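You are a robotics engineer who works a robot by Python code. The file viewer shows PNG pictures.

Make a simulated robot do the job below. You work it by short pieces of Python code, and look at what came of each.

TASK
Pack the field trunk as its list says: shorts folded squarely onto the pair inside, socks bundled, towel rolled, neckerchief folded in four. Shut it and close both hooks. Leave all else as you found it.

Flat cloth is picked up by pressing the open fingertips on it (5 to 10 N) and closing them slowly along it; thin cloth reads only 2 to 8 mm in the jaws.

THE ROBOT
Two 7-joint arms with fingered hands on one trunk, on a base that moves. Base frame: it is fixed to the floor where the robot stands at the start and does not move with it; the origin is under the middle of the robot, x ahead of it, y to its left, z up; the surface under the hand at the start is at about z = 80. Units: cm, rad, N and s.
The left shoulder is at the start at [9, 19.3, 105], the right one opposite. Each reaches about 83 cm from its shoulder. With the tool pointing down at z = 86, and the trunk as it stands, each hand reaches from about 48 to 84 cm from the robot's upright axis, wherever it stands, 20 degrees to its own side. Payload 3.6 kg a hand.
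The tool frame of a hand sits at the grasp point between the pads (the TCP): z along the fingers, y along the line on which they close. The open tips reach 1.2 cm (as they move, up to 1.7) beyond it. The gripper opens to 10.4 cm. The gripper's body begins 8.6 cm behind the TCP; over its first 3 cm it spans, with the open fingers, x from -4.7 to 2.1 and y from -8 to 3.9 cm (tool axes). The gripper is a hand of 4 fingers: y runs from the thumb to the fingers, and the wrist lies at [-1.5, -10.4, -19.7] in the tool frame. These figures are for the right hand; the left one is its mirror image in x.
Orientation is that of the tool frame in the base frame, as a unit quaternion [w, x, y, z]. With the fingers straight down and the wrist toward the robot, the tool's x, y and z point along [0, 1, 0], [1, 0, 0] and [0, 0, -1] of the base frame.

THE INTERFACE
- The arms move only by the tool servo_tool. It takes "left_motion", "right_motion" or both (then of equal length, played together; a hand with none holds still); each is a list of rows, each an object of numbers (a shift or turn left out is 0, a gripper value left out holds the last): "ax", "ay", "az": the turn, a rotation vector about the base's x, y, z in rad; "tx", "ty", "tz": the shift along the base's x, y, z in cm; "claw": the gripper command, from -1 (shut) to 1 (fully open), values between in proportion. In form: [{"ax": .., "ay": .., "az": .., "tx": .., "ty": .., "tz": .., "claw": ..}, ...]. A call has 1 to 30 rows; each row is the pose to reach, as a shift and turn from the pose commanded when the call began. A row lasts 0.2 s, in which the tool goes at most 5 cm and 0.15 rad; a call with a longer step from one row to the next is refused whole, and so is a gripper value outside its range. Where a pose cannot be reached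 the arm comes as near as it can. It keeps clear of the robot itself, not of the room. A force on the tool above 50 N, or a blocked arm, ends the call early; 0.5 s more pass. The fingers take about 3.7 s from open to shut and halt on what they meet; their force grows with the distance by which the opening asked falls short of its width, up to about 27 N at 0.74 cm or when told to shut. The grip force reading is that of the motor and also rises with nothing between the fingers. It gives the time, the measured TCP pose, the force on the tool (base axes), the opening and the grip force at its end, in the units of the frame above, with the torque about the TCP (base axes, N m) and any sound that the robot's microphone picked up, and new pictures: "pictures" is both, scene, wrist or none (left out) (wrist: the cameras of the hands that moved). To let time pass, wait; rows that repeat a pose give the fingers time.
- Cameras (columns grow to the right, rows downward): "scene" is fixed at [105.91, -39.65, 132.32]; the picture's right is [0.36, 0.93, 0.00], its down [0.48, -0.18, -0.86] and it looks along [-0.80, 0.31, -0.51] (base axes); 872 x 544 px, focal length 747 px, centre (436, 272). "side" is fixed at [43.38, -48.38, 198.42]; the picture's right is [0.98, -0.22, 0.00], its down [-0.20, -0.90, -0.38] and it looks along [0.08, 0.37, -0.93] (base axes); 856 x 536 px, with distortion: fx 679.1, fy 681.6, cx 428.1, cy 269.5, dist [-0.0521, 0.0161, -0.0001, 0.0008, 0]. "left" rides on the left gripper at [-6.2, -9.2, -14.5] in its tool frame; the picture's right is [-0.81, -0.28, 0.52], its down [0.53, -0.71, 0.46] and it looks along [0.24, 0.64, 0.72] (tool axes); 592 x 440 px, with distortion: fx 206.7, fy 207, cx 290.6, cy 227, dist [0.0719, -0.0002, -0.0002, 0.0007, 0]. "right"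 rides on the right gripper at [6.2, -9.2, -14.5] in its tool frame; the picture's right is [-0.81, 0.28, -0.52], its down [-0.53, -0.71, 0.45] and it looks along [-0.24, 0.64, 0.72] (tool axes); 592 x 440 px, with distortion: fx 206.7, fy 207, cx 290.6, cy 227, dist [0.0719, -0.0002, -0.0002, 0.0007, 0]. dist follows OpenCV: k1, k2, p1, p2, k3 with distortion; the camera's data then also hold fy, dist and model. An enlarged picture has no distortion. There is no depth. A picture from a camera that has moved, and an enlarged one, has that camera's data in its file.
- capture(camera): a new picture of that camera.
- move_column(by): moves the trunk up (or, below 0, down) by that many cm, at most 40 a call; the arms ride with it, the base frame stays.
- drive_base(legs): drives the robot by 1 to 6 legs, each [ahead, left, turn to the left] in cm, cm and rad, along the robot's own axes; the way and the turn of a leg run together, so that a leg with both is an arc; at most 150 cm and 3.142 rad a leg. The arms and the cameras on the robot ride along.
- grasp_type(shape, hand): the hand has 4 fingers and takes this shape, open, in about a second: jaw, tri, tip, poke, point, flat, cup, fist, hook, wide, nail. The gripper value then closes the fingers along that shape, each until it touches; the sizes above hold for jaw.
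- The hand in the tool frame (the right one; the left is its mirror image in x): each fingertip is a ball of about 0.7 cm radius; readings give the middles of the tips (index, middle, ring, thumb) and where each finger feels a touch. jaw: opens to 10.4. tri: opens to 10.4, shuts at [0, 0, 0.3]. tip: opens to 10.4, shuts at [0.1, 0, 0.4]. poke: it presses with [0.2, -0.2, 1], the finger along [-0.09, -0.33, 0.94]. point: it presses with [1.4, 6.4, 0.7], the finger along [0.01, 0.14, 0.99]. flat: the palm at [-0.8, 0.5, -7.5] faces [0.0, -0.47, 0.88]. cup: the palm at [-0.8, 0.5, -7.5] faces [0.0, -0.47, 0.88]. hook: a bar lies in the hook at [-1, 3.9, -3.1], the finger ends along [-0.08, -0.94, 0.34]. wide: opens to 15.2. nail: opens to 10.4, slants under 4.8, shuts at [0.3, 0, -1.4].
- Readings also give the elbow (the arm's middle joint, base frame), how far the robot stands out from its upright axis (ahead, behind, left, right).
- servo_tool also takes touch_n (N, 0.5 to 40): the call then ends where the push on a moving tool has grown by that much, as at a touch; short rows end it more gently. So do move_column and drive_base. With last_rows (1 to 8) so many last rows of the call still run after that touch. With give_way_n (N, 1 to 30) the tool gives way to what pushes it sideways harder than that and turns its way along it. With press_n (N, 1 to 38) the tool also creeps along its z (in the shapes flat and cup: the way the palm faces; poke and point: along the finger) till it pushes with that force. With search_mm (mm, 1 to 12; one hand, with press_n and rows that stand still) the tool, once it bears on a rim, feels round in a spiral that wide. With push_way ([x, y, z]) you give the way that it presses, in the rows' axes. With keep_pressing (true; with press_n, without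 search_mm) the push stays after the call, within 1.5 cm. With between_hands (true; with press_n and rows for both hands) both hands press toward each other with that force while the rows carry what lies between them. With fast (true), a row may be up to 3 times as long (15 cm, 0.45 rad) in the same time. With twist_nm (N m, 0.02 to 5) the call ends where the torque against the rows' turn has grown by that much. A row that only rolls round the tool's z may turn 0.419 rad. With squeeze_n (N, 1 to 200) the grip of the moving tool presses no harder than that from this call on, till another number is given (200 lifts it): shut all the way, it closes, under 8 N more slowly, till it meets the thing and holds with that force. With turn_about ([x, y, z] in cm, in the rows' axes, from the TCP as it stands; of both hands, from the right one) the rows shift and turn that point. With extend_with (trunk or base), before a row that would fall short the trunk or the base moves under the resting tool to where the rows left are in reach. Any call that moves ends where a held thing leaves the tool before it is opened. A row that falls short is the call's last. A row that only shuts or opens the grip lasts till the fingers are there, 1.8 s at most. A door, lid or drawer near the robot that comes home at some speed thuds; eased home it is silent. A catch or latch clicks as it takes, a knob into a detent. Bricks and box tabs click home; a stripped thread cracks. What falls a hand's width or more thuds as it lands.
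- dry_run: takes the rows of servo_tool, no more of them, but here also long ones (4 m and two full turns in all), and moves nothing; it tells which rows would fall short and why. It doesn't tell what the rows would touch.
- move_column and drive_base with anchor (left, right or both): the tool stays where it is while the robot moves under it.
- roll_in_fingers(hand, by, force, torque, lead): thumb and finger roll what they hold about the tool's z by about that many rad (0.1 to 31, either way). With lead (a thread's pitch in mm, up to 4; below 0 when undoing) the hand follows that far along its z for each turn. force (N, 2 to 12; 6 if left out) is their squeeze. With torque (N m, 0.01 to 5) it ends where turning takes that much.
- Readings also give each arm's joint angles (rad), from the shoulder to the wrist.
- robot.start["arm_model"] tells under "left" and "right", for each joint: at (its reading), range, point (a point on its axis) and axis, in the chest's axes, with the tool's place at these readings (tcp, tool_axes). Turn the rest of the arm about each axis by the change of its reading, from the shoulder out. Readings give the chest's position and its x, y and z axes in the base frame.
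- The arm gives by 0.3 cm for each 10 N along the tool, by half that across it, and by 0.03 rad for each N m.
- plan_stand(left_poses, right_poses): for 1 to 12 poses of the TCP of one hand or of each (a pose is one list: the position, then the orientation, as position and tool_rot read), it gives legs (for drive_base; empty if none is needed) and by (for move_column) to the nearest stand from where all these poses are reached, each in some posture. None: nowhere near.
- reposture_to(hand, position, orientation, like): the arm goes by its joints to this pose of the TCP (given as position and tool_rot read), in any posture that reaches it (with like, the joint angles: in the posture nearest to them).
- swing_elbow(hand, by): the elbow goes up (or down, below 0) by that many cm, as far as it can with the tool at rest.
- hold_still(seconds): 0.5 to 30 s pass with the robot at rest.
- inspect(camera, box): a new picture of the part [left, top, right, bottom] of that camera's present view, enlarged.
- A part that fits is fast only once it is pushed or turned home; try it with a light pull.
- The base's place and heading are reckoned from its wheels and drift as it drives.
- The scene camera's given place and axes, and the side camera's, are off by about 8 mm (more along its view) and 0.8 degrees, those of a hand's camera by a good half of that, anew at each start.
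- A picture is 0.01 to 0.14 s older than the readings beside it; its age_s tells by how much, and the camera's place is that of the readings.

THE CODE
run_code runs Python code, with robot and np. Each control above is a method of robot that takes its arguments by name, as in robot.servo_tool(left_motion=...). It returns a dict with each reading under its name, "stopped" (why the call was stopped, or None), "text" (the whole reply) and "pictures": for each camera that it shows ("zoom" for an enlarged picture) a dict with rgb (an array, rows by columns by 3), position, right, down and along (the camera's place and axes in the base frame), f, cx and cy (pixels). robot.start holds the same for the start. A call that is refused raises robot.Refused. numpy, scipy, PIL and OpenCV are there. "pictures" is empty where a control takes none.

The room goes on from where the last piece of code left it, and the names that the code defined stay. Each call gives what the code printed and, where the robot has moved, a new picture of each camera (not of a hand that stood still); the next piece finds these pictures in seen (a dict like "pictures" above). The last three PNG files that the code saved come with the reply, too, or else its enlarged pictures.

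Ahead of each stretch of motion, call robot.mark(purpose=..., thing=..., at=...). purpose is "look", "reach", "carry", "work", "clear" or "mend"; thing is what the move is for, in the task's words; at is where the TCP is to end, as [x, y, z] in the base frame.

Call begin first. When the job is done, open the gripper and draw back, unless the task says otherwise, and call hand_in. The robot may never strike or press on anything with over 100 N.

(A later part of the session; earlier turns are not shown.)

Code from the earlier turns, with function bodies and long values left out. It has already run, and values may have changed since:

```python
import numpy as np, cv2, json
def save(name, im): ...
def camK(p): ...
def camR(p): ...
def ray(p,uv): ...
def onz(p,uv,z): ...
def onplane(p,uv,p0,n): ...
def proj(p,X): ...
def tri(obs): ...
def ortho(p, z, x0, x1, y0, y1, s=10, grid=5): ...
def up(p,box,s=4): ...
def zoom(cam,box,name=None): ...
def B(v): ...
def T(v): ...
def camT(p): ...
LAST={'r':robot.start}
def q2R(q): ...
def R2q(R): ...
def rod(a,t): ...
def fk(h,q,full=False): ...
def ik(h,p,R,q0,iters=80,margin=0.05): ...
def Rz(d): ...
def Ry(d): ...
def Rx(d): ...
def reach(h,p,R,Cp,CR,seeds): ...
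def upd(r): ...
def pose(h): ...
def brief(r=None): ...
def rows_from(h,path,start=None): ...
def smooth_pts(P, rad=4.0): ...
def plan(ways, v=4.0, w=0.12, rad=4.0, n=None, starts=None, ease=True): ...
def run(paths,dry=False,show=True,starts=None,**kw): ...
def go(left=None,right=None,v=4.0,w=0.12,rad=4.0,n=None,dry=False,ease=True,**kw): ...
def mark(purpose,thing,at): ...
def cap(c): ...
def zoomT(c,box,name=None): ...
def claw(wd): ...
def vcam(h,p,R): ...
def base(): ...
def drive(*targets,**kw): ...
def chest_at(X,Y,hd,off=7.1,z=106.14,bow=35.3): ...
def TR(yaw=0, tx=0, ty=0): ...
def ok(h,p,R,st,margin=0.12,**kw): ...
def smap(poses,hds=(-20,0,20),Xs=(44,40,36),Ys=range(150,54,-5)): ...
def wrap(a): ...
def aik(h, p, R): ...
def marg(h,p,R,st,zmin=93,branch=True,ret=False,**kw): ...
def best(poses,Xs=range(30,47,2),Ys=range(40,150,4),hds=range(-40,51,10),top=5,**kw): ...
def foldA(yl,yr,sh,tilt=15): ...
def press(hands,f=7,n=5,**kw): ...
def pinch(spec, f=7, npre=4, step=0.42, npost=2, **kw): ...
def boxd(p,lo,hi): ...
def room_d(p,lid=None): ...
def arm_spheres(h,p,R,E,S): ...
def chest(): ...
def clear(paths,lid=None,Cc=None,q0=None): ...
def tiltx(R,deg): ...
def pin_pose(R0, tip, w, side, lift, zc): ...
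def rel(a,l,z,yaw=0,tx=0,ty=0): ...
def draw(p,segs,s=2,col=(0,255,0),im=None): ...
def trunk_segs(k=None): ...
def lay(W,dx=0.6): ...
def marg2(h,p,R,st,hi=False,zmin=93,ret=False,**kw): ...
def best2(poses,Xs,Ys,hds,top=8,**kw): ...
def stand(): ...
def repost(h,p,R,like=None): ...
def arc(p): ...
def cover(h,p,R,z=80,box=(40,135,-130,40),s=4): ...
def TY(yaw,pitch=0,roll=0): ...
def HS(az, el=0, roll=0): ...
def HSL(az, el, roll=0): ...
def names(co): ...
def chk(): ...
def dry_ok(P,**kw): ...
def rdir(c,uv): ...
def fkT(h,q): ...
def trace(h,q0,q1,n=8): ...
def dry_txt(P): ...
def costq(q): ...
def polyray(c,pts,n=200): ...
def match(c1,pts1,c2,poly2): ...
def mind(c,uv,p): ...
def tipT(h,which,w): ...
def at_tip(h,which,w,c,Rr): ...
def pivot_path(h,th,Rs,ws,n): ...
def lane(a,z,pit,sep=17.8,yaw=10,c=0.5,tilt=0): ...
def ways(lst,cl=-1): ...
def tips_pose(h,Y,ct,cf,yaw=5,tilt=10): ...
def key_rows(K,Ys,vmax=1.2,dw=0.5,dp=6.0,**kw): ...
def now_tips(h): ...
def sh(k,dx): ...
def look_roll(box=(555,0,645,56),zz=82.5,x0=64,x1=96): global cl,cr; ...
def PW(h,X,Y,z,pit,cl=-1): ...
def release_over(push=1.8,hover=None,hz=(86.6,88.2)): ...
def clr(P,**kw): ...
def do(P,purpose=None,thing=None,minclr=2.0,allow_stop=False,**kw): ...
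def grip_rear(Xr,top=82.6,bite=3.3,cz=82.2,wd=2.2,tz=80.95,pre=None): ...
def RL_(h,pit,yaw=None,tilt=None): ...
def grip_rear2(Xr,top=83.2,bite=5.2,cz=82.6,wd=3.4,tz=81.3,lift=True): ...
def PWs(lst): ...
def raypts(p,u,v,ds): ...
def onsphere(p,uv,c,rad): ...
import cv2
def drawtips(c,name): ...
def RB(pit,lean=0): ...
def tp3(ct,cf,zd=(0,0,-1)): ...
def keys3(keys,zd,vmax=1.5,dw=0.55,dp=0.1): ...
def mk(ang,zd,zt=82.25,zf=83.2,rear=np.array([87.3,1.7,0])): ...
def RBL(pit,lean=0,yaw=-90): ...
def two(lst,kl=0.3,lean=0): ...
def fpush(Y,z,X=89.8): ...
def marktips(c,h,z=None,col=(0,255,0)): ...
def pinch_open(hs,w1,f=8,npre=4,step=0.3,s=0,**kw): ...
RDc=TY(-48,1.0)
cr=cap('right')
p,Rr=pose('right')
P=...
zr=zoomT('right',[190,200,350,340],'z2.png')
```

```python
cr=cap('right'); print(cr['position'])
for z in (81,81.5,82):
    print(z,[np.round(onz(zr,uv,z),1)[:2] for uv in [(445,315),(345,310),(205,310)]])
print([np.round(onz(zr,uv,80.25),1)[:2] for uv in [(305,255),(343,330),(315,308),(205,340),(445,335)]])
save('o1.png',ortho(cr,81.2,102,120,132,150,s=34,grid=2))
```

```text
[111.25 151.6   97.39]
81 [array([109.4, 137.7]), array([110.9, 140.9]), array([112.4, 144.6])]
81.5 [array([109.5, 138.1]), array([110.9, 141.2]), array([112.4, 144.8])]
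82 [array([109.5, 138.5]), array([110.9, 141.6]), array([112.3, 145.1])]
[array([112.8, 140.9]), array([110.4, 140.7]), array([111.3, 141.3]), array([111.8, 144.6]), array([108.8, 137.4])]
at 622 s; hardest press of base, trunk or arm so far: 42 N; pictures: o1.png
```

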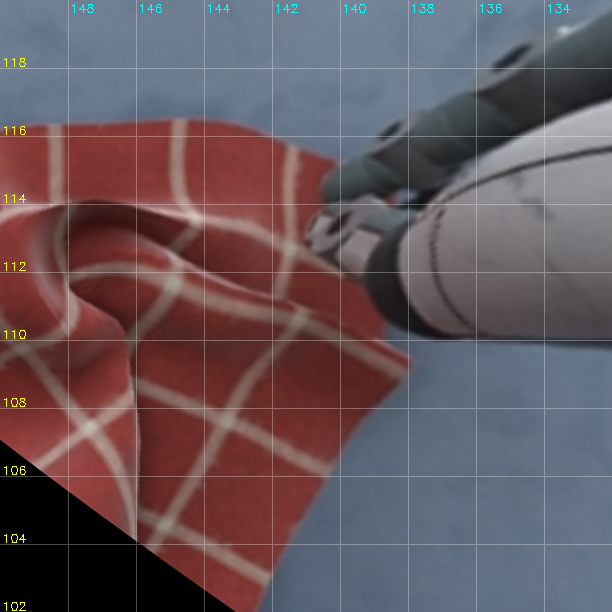

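```python
print(marg2('left',(119,166,83),TY(30,5),stand()))
P=plan({'left':[((112,166,88),TY(31,5),-1),((119.5,166.5,83.2),TY(30,6),-1)],
        'right':[((108,138,90),TY(-30,0),claw(4)),((101,136,95),TY(-10,-5),claw(7))]},v=2.8,w=0.1,rad=4)
print(len(P['left']),clr(P))
do(P,'work','neckerchief',allow_stop=True)
cl=cap('left'); cr=cap('right')
save('o1.png',np.hstack([ortho(cl,80.3,78,128,125,178,s=11),ortho(cr,80.3,78,128,125,178,s=11)]))
```

```text
0.66
9 (7.4, "left least clearance (np.float64(7.4), 'knuck', 'table', 8) joint margin 0.3 end q [ 2.13  0.43 -1.58  1.    0.83 -1.25  1.3 ]\nright least clearance (np.float64(7.9), 'knuck', 'table', 0) joint margin 0.41 end q [ 2.33  0.6  -1.44  1.73  1.2  -1.58  1.21]\n")
L T [119.49 166.5   83.17] y [0.86 0.5  0.11] z [ 0.09  0.05 -0.99] F [-0.11 -0.49 -0.4 ] w 0.0 ff 9.2 q [ 2.12  0.43 -1.56  1.    0.81 -1.25  1.29]
R T [100.99 136.    95.01] y [ 0.98 -0.17 -0.08] z [-0.08  0.01 -1.  ] F [-0.43 -0.74  0.1 ] w 7.06 ff 0.1 q [ 2.32  0.6  -1.42  1.73  1.19 -1.59  1.21]
t 624.5 base T [ 43.01 149.12] hd -3.4 chest [ 50.1  148.51 106.26] bow 35.3 col [-28.0, 25.6]
   > left joints allow a turn about the tool's z of: [1.396, -0.524]
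   > right joints allow a turn about the tool's z of: [1.745, -2.269]
   > hardest press of base, trunk or arm so far: 42 N
   > stops so far: 1
at 624 s; hardest press of base, trunk or arm so far: 42 N; pictures: scene, right, left, side, o1.png
```

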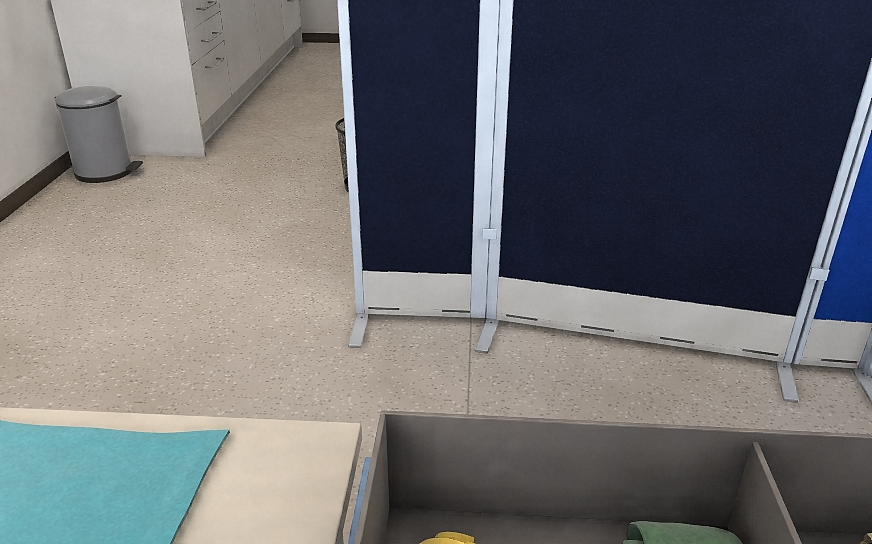

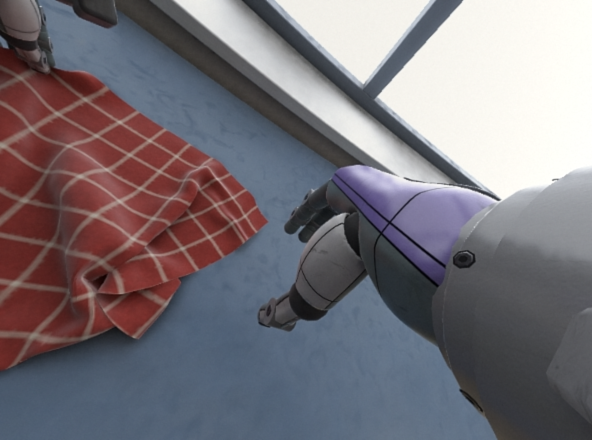

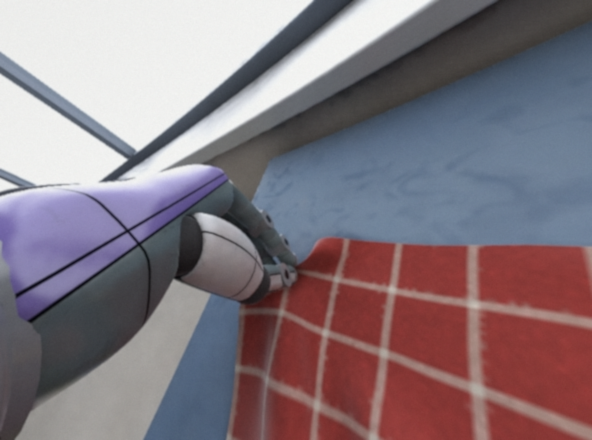

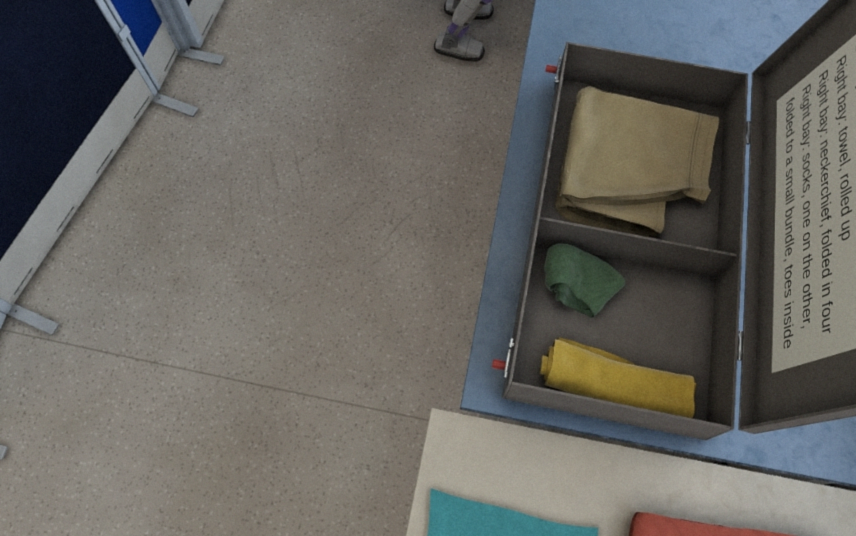

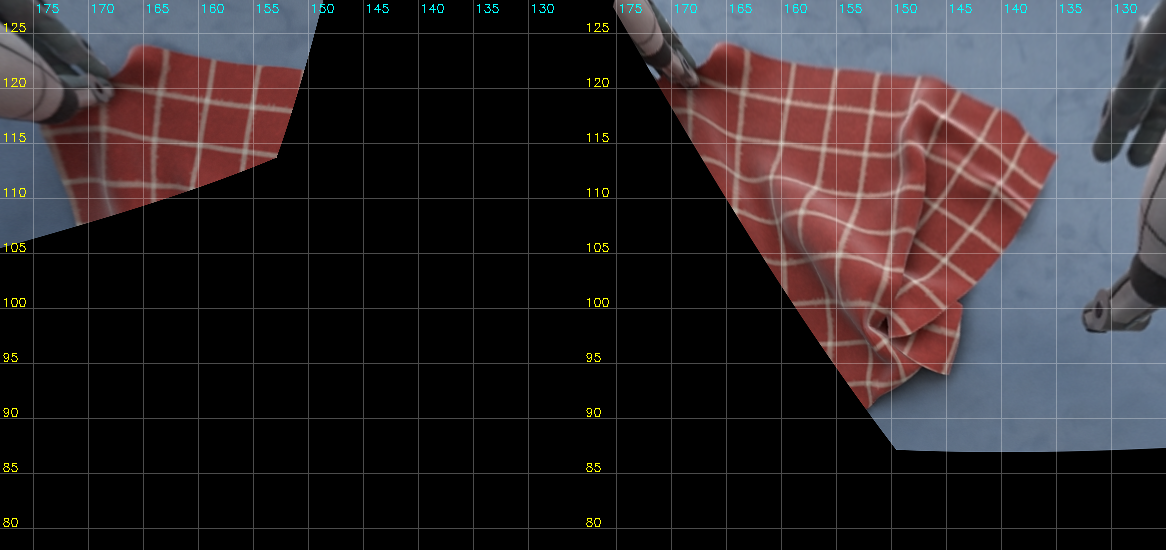

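```python
zr=zoomT('right',[40,190,280,380],'z1.png')
zr2=zoomT('right',[60,250,200,360],'z2.png')
save('o1.png',ortho(cr,80.5,86,120,130,160,s=26,grid=2))
```

```text
at 624 s; hardest press of base, trunk or arm so far: 42 N; pictures: z1.png, z2.png, o1.png
```

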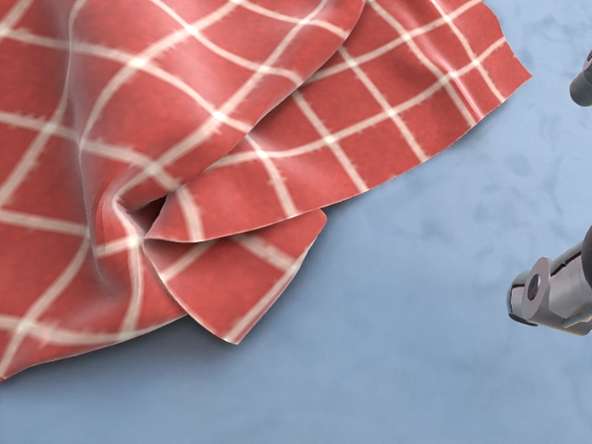

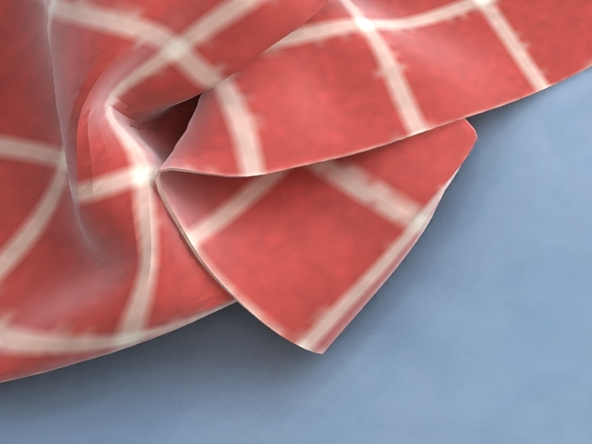

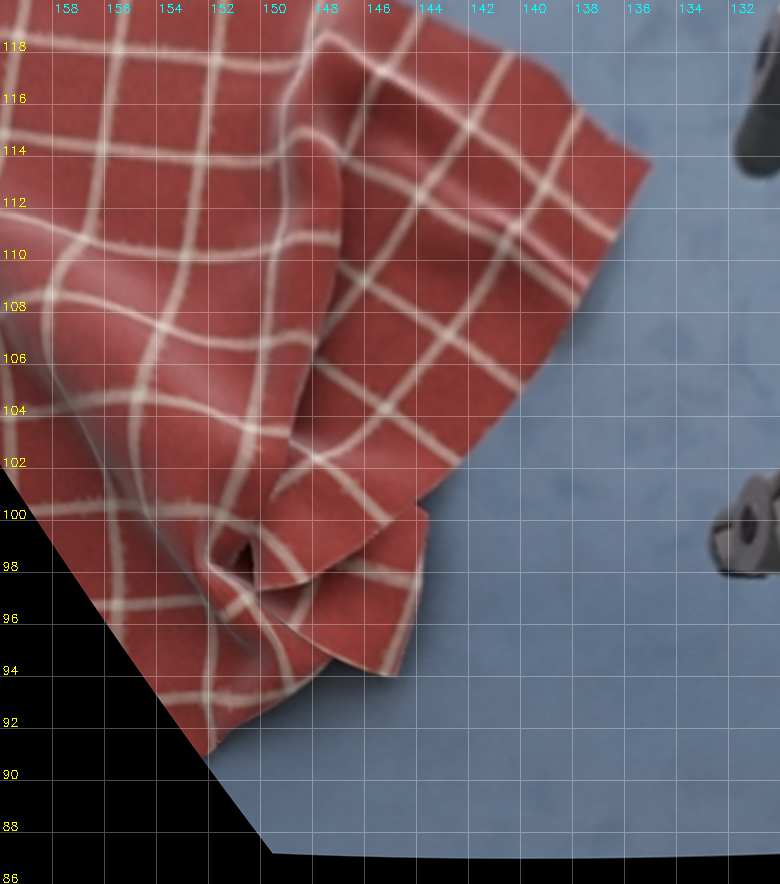

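```python
RDc=TY(-28,1.0)
P=plan({'right':[((108,138.5,88),TY(-24,0),claw(6.3)),((110.35,139.55,84),RDc,claw(6.3)),((110.35,139.55,81.7),RDc,claw(6.3))]},v=3.0,w=0.12,rad=2)
print(clr(P))
do(P,'reach','neckerchief')
zr=zoomT('right',[180,190,360,370],'z1.png')
pinch_open(['right'],2.2,f=7,npre=4,step=0.34,s=-1,squeeze_n=200)
print(np.round(LAST['r']['right_fingertips'],2))
zr=zoomT('right',[180,190,360,370],'z2.png')
```

```text
(5.8, "right least clearance (np.float64(5.8), 'knuck', 'table', 7) joint margin 0.42 end q [ 2.12  0.28 -1.6   1.28  0.86 -1.44  1.5 ]\n")
L T [119.49 166.5   83.19] y [0.86 0.5  0.11] z [ 0.09  0.05 -0.99] F [ 0.26 -0.32 -0.5 ] w 0.0 ff 8.8 q [ 2.12  0.43 -1.56  1.    0.81 -1.25  1.29]
R T [110.33 139.59  81.67] y [ 0.88 -0.47  0.01] z [ 0.01 -0.01 -1.  ] F [-0.6 -0.6  0.2] w 6.38 ff 0.1 q [ 2.13  0.27 -1.61  1.28  0.88 -1.43  1.5 ]
t 626.5 base T [ 43.01 149.12] hd -3.4 chest [ 50.1  148.51 106.25] bow 35.3 col [-28.0, 25.6]
   > right joints allow a turn about the tool's z of: [0.873, -1.92]
   > hardest press of base, trunk or arm so far: 42 N
   > stops so far: 1
L T [119.42 166.54  83.25] y [0.86 0.5  0.11] z [ 0.09  0.05 -0.99] F [ 0.26 -0.32 -0.7 ] w 0.0 ff 8.6 q [ 2.12  0.43 -1.56  1.    0.81 -1.25  1.29]
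R T [108.6  140.57  81.11] y [ 0.88 -0.47  0.02] z [ 0.02 -0.01 -1.  ] F [-0.65 -0.74  9.7 ] w 1.97 ff 0.0 q [ 2.12  0.29 -1.61  1.36  0.85 -1.47  1.57]
t 630.4 base T [ 43.   149.12] hd -3.4 chest [ 50.02 148.53 106.26] bow 35.2 col [-28.0, 25.6]
   > right_touch: [-, -, -, [0.4, -1.69, 1.13]]
   > right joints allow a turn about the tool's z of: [1.047, -2.094]
   > hardest press of base, trunk or arm so far: 42 N
   > stops so far: 1
[[ 0.5   1.43  0.35]
 [-1.07  1.59  0.36]
 [-2.82  1.84  0.04]
 [ 0.07 -1.4   0.18]]
at 631 s; hardest press of base, trunk or arm so far: 42 N; pictures: scene, right, side, z1.png, z2.png
```

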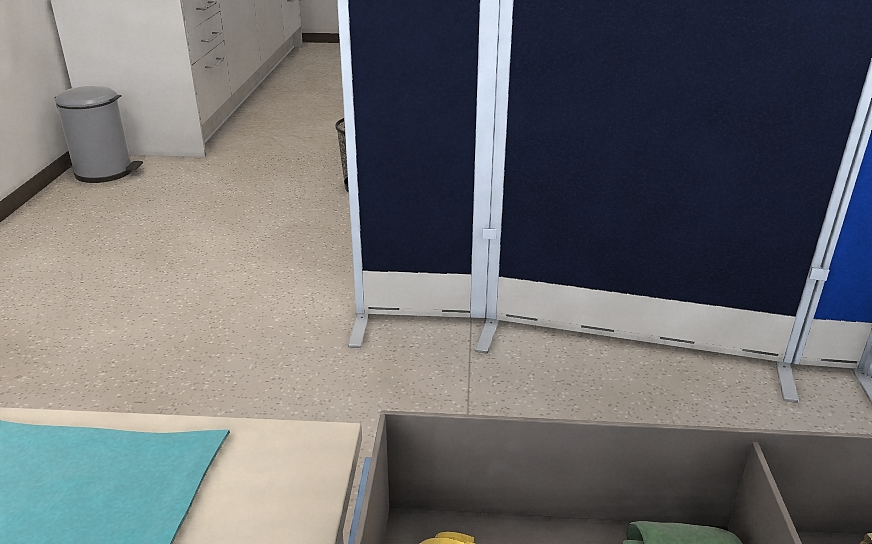

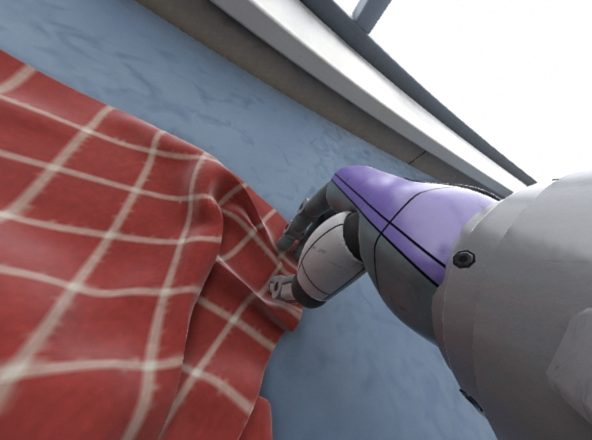

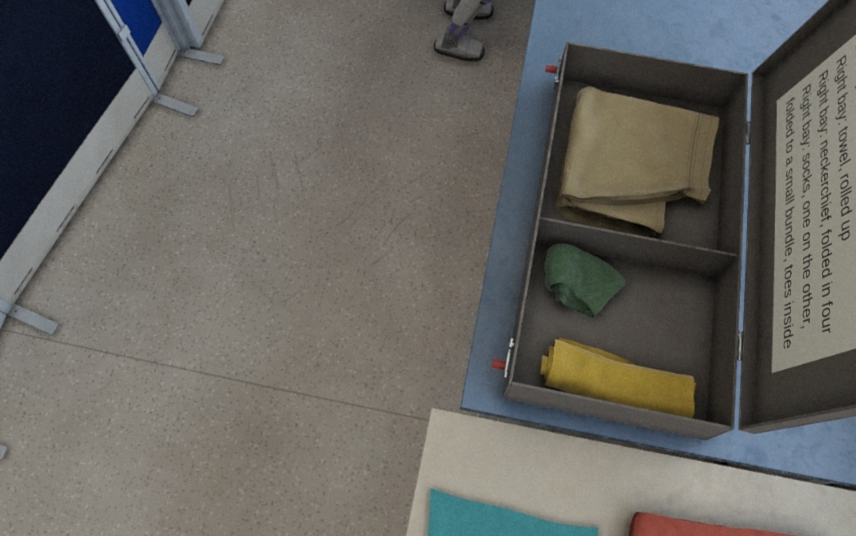

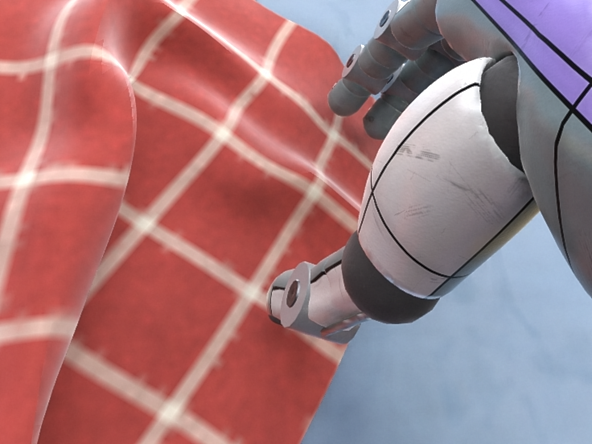

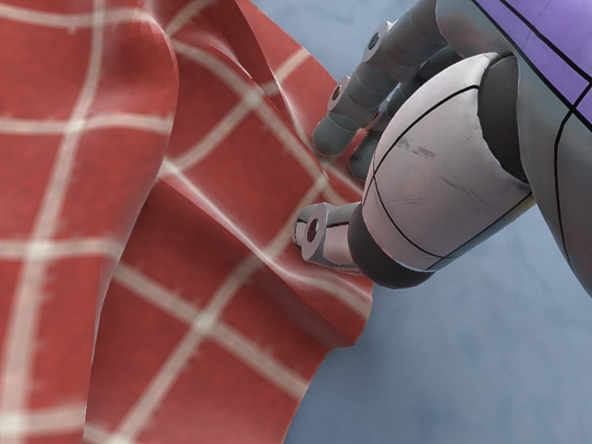

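```python
p,Rr=pose('right'); yy=Rr[:,1].copy(); yy[2]=0
P={'right':[(p+yy*0.15+np.array([0,0,0.12]),Rr,claw(1.6)),(p+yy*0.3+np.array([0,0,0.2]),Rr,claw(1.2)),(p+yy*0.45+np.array([0,0,0.22]),Rr,-1),(p+yy*0.5+np.array([0,0,0.25]),Rr,-1),(p+yy*0.5+np.array([0,0,1.0]),Rr,-1),(p+yy*0.5+np.array([0,0,2.4]),Rr,-1)]}
do(P,'work','neckerchief',allow_stop=True,squeeze_n=9)
print(np.round(LAST['r']['right_fingertips'],2))
zr=zoomT('right',[180,190,360,370],'z2.png')
```

```text
L T [119.49 166.53  83.2 ] y [0.86 0.5  0.11] z [ 0.09  0.05 -0.99] F [ 0.17 -0.36 -0.8 ] w 0.0 ff 8.8 q [ 2.12  0.43 -1.56  1.    0.81 -1.25  1.29]
R T [108.94 140.3   82.97] y [ 0.88 -0.47  0.01] z [ 0.01 -0.01 -1.  ] F [-1.01 -0.68  0.2 ] w 1.18 ff 9.1 q [ 2.14  0.29 -1.58  1.35  0.88 -1.5   1.53]
t 632.9 base T [ 43.01 149.12] hd -3.4 chest [ 50.1  148.51 106.25] bow 35.3 col [-28.0, 25.6]
   > right joints allow a turn about the tool's z of: [0.873, -2.094]
   > hardest press of base, trunk or arm so far: 42 N
   > stops so far: 1
[[ 0.64  0.88  0.31]
 [-1.11  0.87  0.21]
 [-2.81  0.79 -0.05]
 [ 0.15 -0.48  0.01]]
at 633 s; hardest press of base, trunk or arm so far: 42 N; pictures: scene, right, side, z2.png
```

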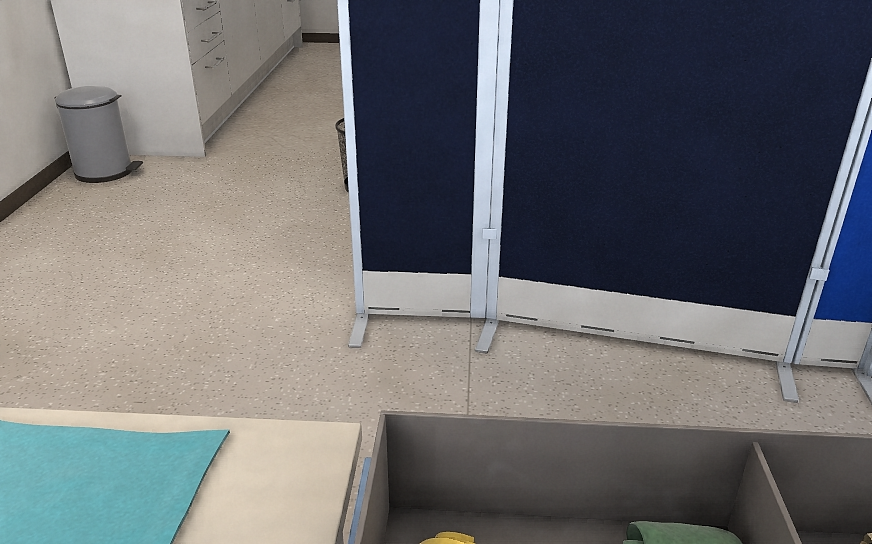

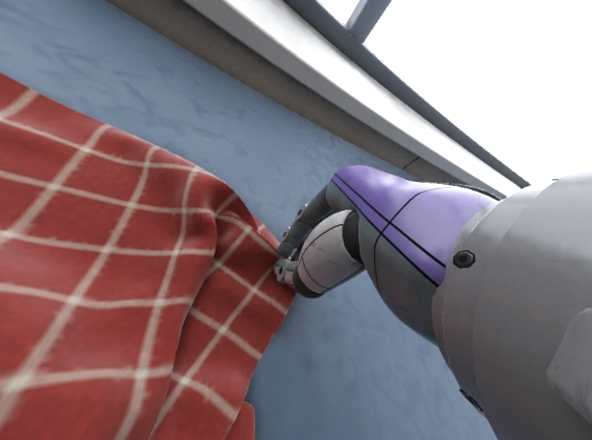

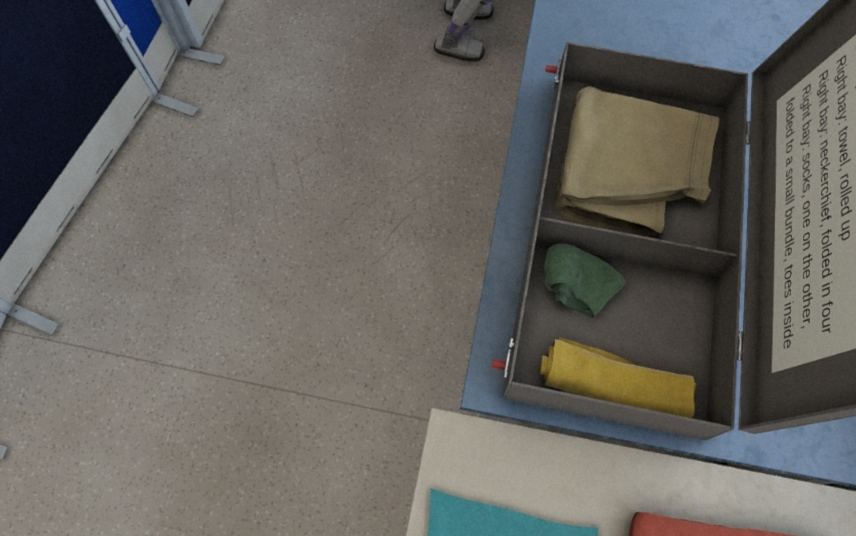

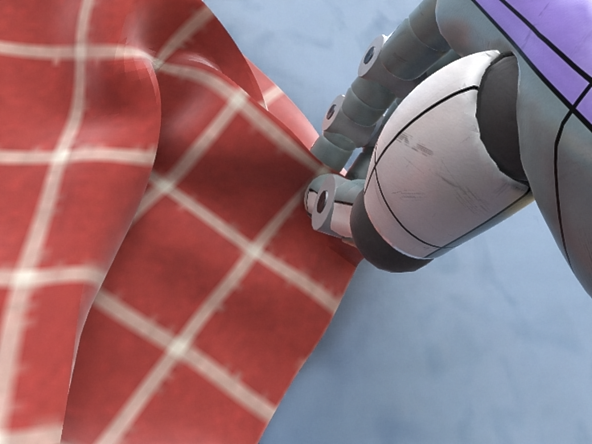

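```python
for X in (116,120,124):
    for pit in (40,50,60):
        print(X,pit,marg2('left',(X,165,119),TY(8,pit),stand()),marg2('right',(X,133.8,115.5),TY(-5,pit),stand()))
P=plan({'left':[((120.5,166,98),TY(20,25),-1),((122,165,119),TY(8,52),-1)],'right':[((116,137.5,96),TY(-18,22),-1),((122,133.9,115.5),TY(-5,50),-1)]},v=3.6,w=0.12,rad=5)
print(len(P['left']),clr(P),dry_txt(P))
print([round(float(np.linalg.norm(a[0]-b[0])),1) for a,b in zip(P['left'],P['right'])])
```

```text
116 40 0.63 0.72
116 50 0.71 0.81
116 60 0.79 0.85
120 40 0.7 0.74
120 50 0.8 0.8
120 60 0.91 0.85
124 40 0.66 0.58
124 50 0.8 0.73
124 60 0.87 0.78
13 (8.2, "left least clearance (np.float64(8.7), 'thumbbase', 'table', 0) joint margin 0.45 end q [ 2.51  0.61 -1.52  1.35  0.43 -1.    1.21]\nright least clearance (np.float64(8.2), 'knuck', 'table', 0) joint margin 0.49 end q [ 2.47  0.44 -1.55  1.25  0.45 -0.9   1.25]\n") dry: every row is in reach
[28.3, 28.3, 28.4, 28.5, 28.8, 29.1, 29.4, 29.8, 30.1, 30.5, 30.9, 31.2, 31.3]
at 633 s; hardest press of base, trunk or arm so far: 42 N; pictures: scene, side
```

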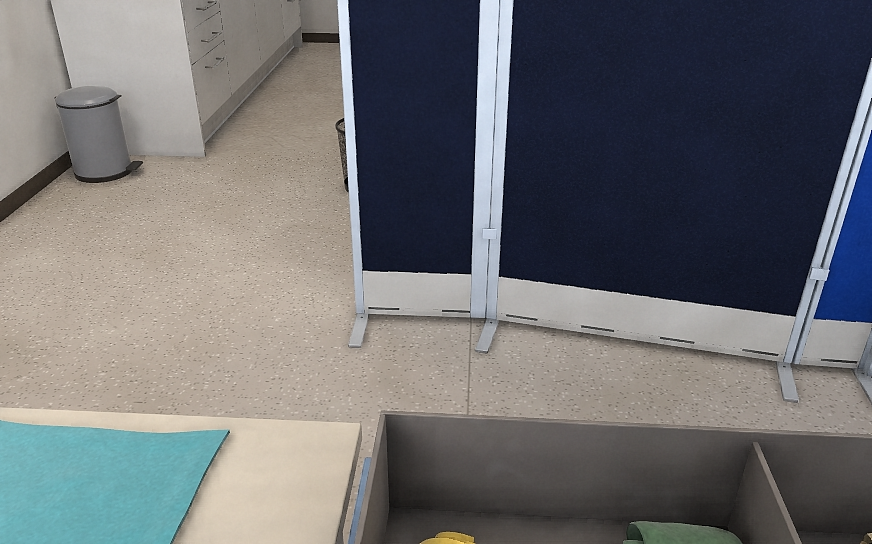

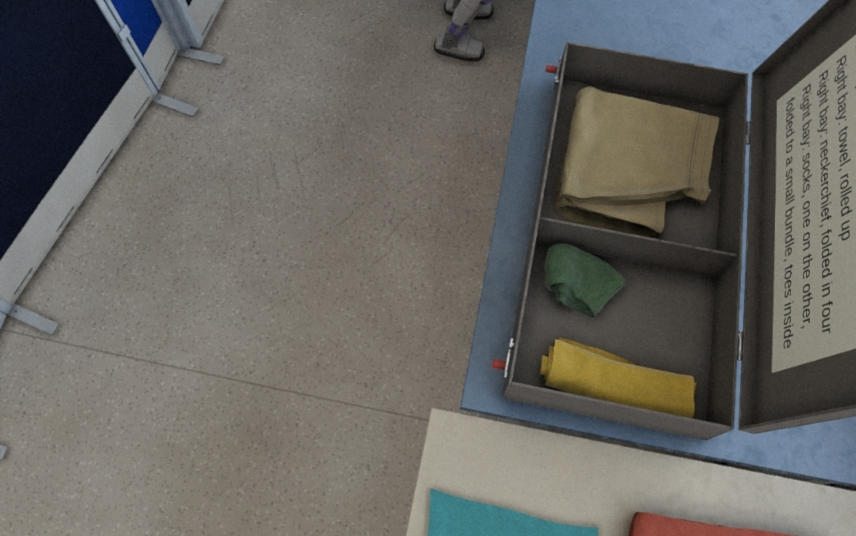

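```python
do(P,'work','neckerchief',allow_stop=True,squeeze_n=10)
for h in ('left','right'): print(np.round(LAST['r'][h+'_fingertips'],2))
```

```text
L T [122.01 164.97 119.03] y [0.61 0.08 0.79] z [ 0.78  0.11 -0.62] F [-0.3  -0.79 -0.3 ] w 0.0 ff 10.0 q [ 2.52  0.61 -1.54  1.34  0.44 -1.    1.22]
R T [121.99 133.87 115.49] y [ 0.64 -0.05  0.77] z [ 0.76 -0.06 -0.64] F [ 0.07 -0.41  0.4 ] w 0.53 ff 9.7 q [ 2.47  0.45 -1.55  1.26  0.45 -0.9   1.25]
t 636.3 base T [ 43.01 149.12] hd -3.4 chest [ 50.1  148.5  106.28] bow 35.3 col [-28.0, 25.6]
   > left joints allow a turn about the tool's z of: [0.698, -1.396]
   > right joints allow a turn about the tool's z of: [1.222, -0.524]
   > hardest press of base, trunk or arm so far: 42 N
   > stops so far: 1
[[-0.66  0.61  0.37]
 [ 1.14  0.56  0.26]
 [ 2.76  0.11 -0.01]
 [ 0.05 -0.54  0.19]]
[[ 0.51  0.78  0.25]
 [-1.11  0.67  0.24]
 [-2.73  0.45  0.02]
 [ 0.11 -0.49  0.1 ]]
at 637 s; hardest press of base, trunk or arm so far: 42 N; pictures: scene, right, left, side
```

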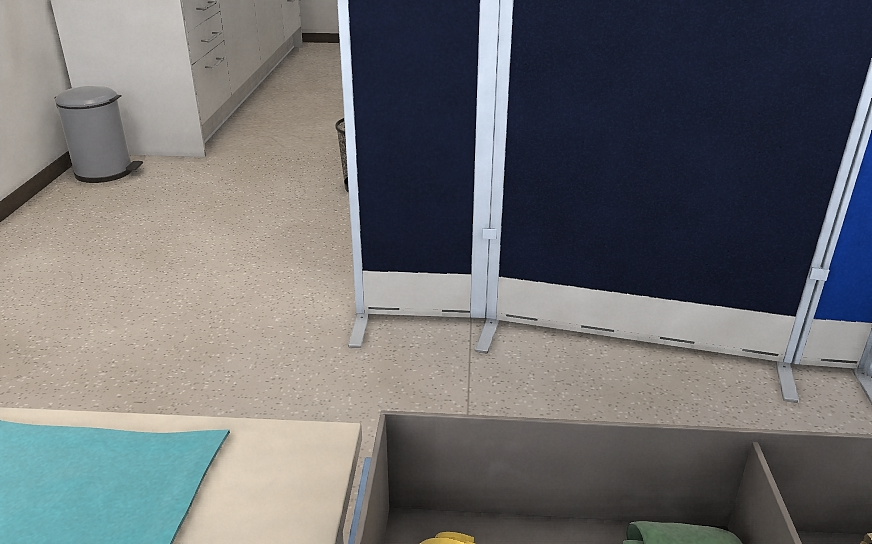

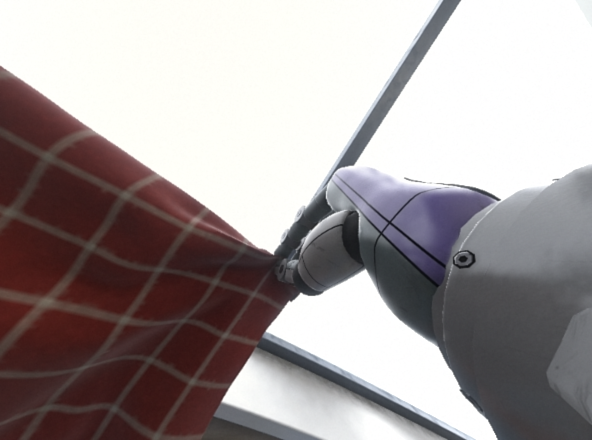

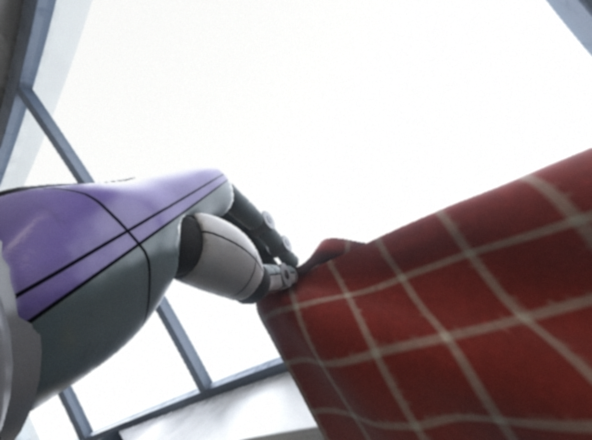

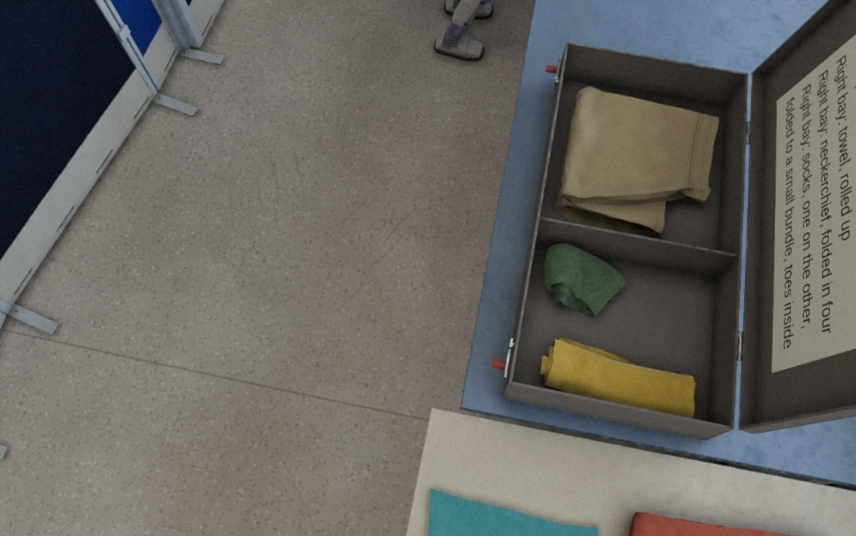

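```python
def rect(p,O,U,V,u0,u1,v0,v1,s=12,grid=5):
    # picture: right = +u, up = +v ; point = O+u*U+v*V
    us=np.arange(u0,u1,1/s); vs=np.arange(v1,v0,-1/s); VV,UU=np.meshgrid(vs,us,indexing='ij')
    Pw=np.array(O,float)+UU.reshape(-1,1)*np.array(U,float)+VV.reshape(-1,1)*np.array(V,float)
    Xc=(Pw-np.array(p['position']))@camR(p).T
    zc=np.maximum(Xc[:,2],1e-3); xn=Xc[:,0]/zc; yn=Xc[:,1]/zc
    d=np.array(p['dist'],float) if 'dist' in p and p['dist'] is not None else np.zeros(5)
    r2=xn*xn+yn*yn; k=1+d[0]*r2+d[1]*r2*r2+d[4]*r2**3
    u=p['f']*xn*k+p['cx']; v=p.get('fy',p['f'])*yn*k+p['cy']; bad=(Xc[:,2]<0.1)|(r2>9); u[bad]=-10; v[bad]=-10
    im=np.ascontiguousarray(cv2.remap(p['rgb'],u.reshape(UU.shape).astype(np.float32),v.reshape(UU.shape).astype(np.float32),cv2.INTER_CUBIC))
    if grid:
        ov=im.copy()
        for x in np.arange(np.ceil(v0/grid)*grid,v1,grid): r=int(round((v1-x)*s)); cv2.line(ov,(0,r),(im.shape[1],r),(0,255,255),1); cv2.putText(im,'%g'%x,(2,r-2),0,0.4,(255,255,0),1)
        for y in np.arange(np.ceil(u0/grid)*grid,u1,grid): c=int(round((y-u0)*s)); cv2.line(ov,(c,0),(c,im.shape[0]),(0,255,255),1); cv2.putText(im,'%g'%abs(y),(c+2,12),0,0.4,(0,200,0),1)
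        im=cv2.addWeighted(ov,0.25,im,0.75,0)
    return im
cl=cap('left'); cr=cap('right')
save('o1.png',np.hstack([rect(c,(122,0,0),(0,-1,0),(0,0,1),-172,-126,90,125) for c in (cl,cr)]))
```

```text
at 639 s; hardest press of base, trunk or arm so far: 42 N; pictures: o1.png
```

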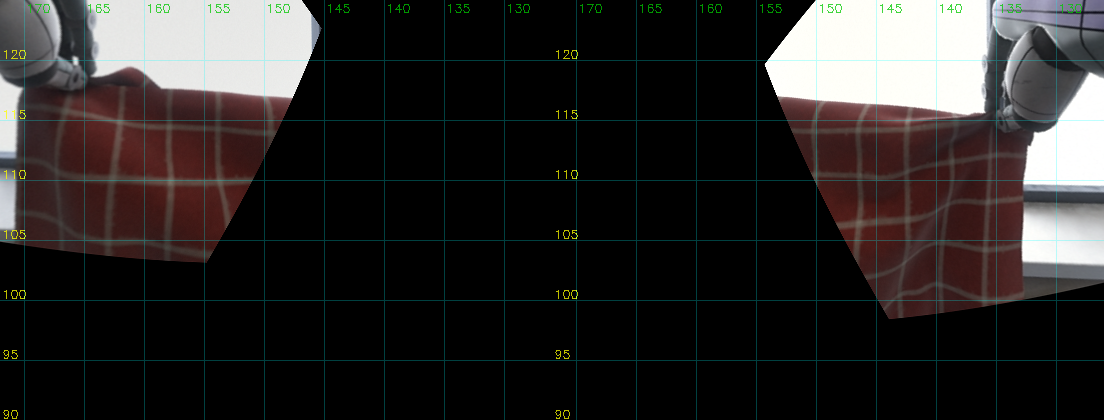

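```python
YL,YR=165.3,133.6
WL_=[((128.5,YL,117.8),TY(8,56),-1),((125.5,YL,113.3),TY(8,52),-1),((113,YL,103.5),TY(8,35),-1),((101,YL,93),TY(5,14),-1),((94.8,YL,87),TY(2,4),-1),((91.3,YL,83.3),TY(0,-4),-1)]
WR_=[((128.5,YR,114.3),TY(-5,54),-1),((125.5,YR,109.8),TY(-5,50),-1),((113,YR,100),TY(-4,32),-1),((101.3,YR,89.6),TY(-2,10),-1),((96.6,YR,84.8),TY(0,0),-1),((94.8,YR,83.0),TY(0,-4),-1)]
P=plan({'left':WL_,'right':WR_},v=2.6,w=0.1,rad=2.5)
print(len(P['left']),clr(P),dry_txt(P))
print([round(float(np.linalg.norm(a[0]-b[0])),1) for a,b in zip(P['left'],P['right'])])
do(P,'work','neckerchief',allow_stop=True)
cl=cap('left'); cr=cap('right')
save('o1.png',np.hstack([ortho(cl,80.3,84,134,125,178,s=11),ortho(cr,80.3,84,134,125,178,s=11)]))
```

```text
24 (7.0, "left least clearance (np.float64(7.3), 'knuck', 'table', 23) joint margin 0.19 end q [ 2.22  1.11 -1.67  2.32  0.98 -1.36  1.34]\nright least clearance (np.float64(7.0), 'knuck', 'table', 23) joint margin 0.43 end q [ 2.23  0.84 -1.68  2.09  1.   -1.3   1.29]\n") dry: every row is in reach
[31.4, 31.6, 31.8, 31.9, 31.9, 31.9, 31.9, 31.9, 31.9, 31.9, 31.9, 31.9, 31.9, 31.9, 31.9, 31.9, 31.9, 31.9, 31.8, 31.8, 31.8, 31.8, 31.9, 31.9]
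L T [ 91.24 165.28  83.25] y [ 1.   -0.   -0.08] z [-0.08  0.   -1.  ] F [ 0.33 -0.73 -0.9 ] w 0.0 ff 9.9 q [ 2.2   1.11 -1.64  2.32  0.98 -1.37  1.33]
R T [ 94.79 133.61  83.04] y [ 1.   -0.   -0.07] z [-0.07 -0.01 -1.  ] F [-0.24 -0.44  0.2 ] w 0.53 ff 9.6 q [ 2.23  0.83 -1.69  2.09  1.   -1.3   1.29]
t 644.6 base T [ 43.01 149.12] hd -3.4 chest [ 50.08 148.52 106.34] bow 35.2 col [-28.0, 25.6]
   > left joints allow a turn about the tool's z of: [4.014, -1.745]
   > right joints allow a turn about the tool's z of: [2.094, -3.665]
   > hardest press of base, trunk or arm so far: 42 N
   > stops so far: 1
at 645 s; hardest press of base, trunk or arm so far: 42 N; pictures: scene, right, left, side, o1.png
```

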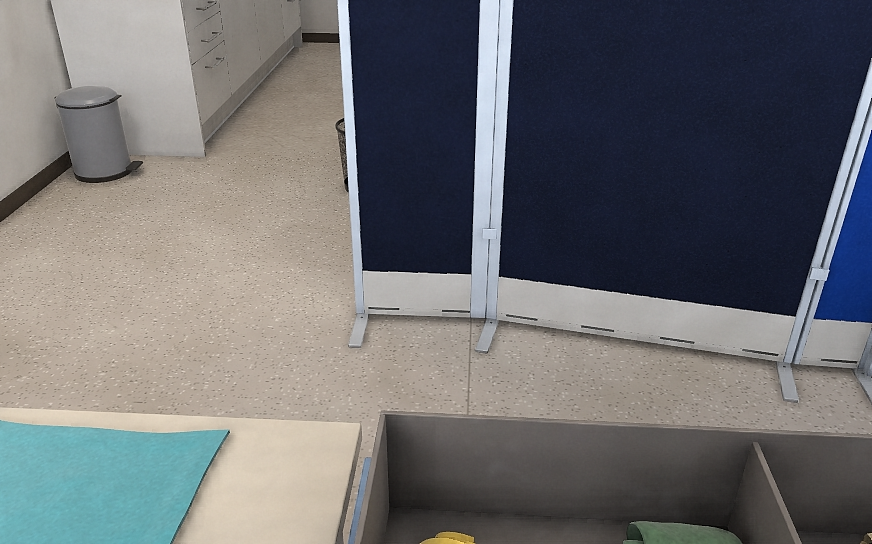

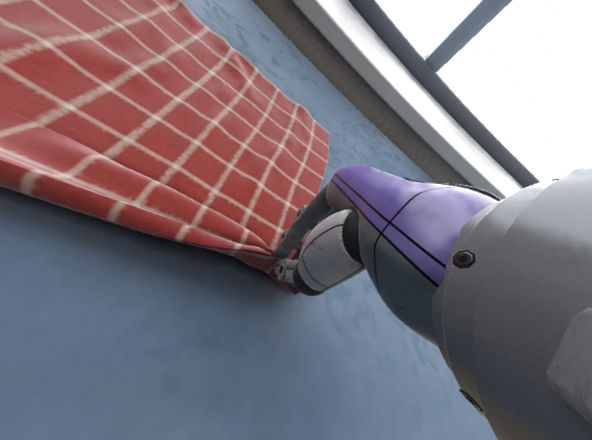

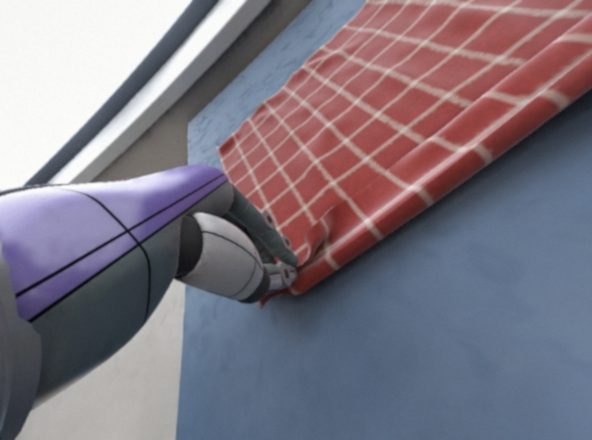

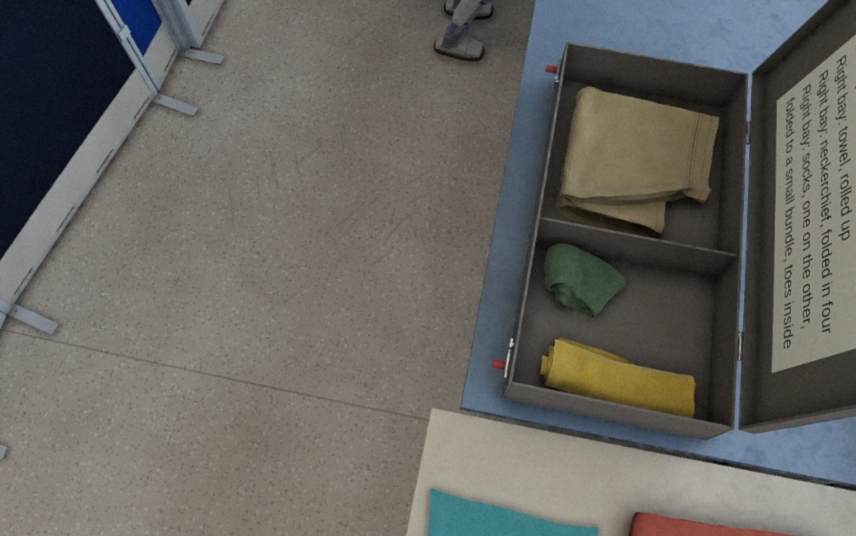

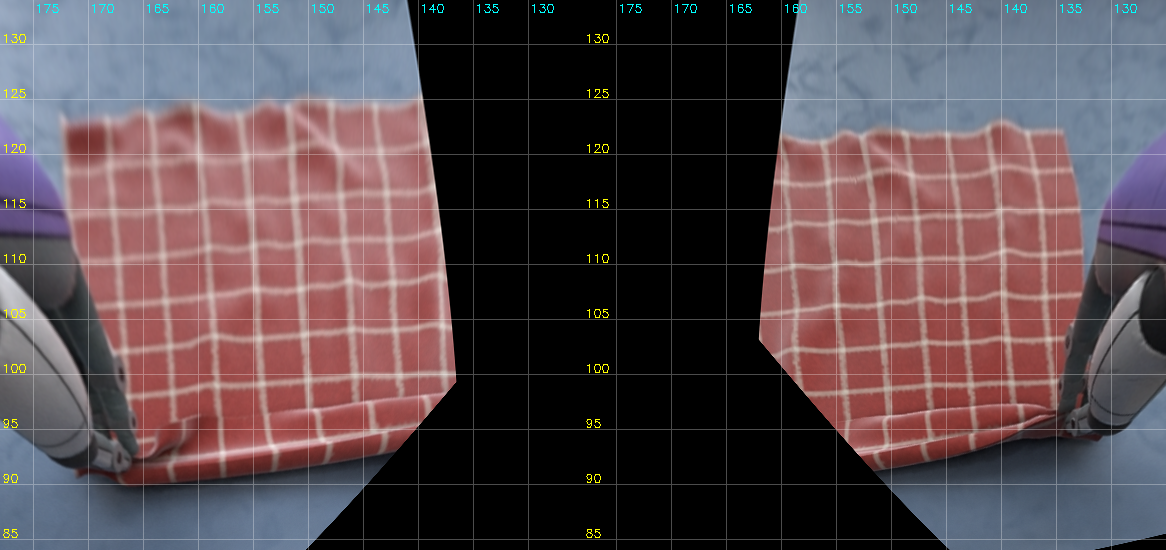

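```python
zr=zoomT('right',[220,40,345,190],'z1.png')
zl=zoomT('left',[205,50,335,200],'z2.png')
```

```text
at 645 s; hardest press of base, trunk or arm so far: 42 N; pictures: z1.png, z2.png
```

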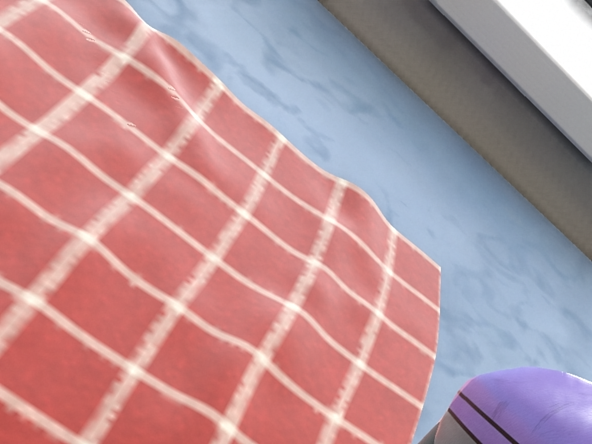

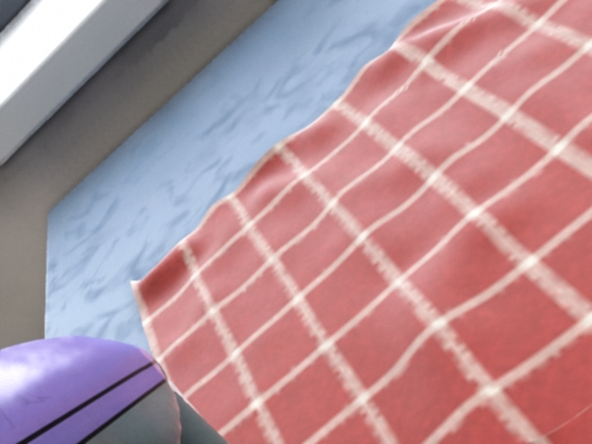

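```python
P={}
for h in ('left','right'):
    p,Rr=pose(h); P[h]=[(p+np.array([-0.2,0,-0.5]),Rr,-1),(p+np.array([-0.4,0,-0.7]),Rr,claw(1.4)),(p+np.array([-0.5,0,-0.5]),Rr,claw(2.0)),(p+np.array([-0.5,0,0.2]),Rr,claw(2.6)),(p+np.array([-0.5,0,1.2]),Rr,claw(3.2))]
st={h:P[h][-1][:2] for h in P}
A=plan({'left':[((93,166,89),TY(1,0),claw(5.5)),((104.6,168.6,87),TY(3,2.5),claw(5.5))],'right':[((96,134,89),TY(1,0),claw(5.5)),((105.6,135.2,87),TY(3,2.5),claw(5.5))]},v=3.0,w=0.1,rad=3,starts=st)
for h in P: P[h]+=A[h]
print(len(P['left']),clr(P))
do(P,'reach','neckerchief',allow_stop=True)
cl=cap('left'); cr=cap('right')
save('o1.png',np.hstack([ortho(cl,80.15,88,128,148,178,s=18,grid=2),ortho(cr,80.15,88,128,126,156,s=18,grid=2)]))
```

```text
13 (6.3, "left least clearance (np.float64(6.5), 'knuck', 'table', 1) joint margin 0.18 end q [ 2.23  0.99 -1.6   1.87  1.   -1.22  1.1 ]\nright least clearance (np.float64(6.3), 'knuck', 'table', 1) joint margin 0.41 end q [ 2.26  0.66 -1.64  1.7   1.04 -1.15  1.06]\n")
L T [104.64 168.63  87.02] y [1.   0.05 0.04] z [ 0.04  0.   -1.  ] F [-0.01 -0.22 -0.9 ] w 5.47 ff 0.1 q [ 2.24  0.99 -1.61  1.86  1.   -1.2   1.1 ]
R T [105.64 135.18  87.01] y [1.   0.05 0.05] z [ 0.05  0.01 -1.  ] F [-0.22 -0.98 -0.1 ] w 5.4 ff 0.1 q [ 2.26  0.66 -1.64  1.7   1.04 -1.14  1.06]
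t 647.7 base T [ 43.01 149.12] hd -3.4 chest [ 50.03 148.52 106.56] bow 35.1 col [-28.0, 25.6]
   > left joints allow a turn about the tool's z of: [2.443, -2.618]
   > right joints allow a turn about the tool's z of: [2.094, -1.92]
   > hardest press of base, trunk or arm so far: 42 N
   > stops so far: 1
at 648 s; hardest press of base, trunk or arm so far: 42 N; pictures: scene, right, left, side, o1.png
```

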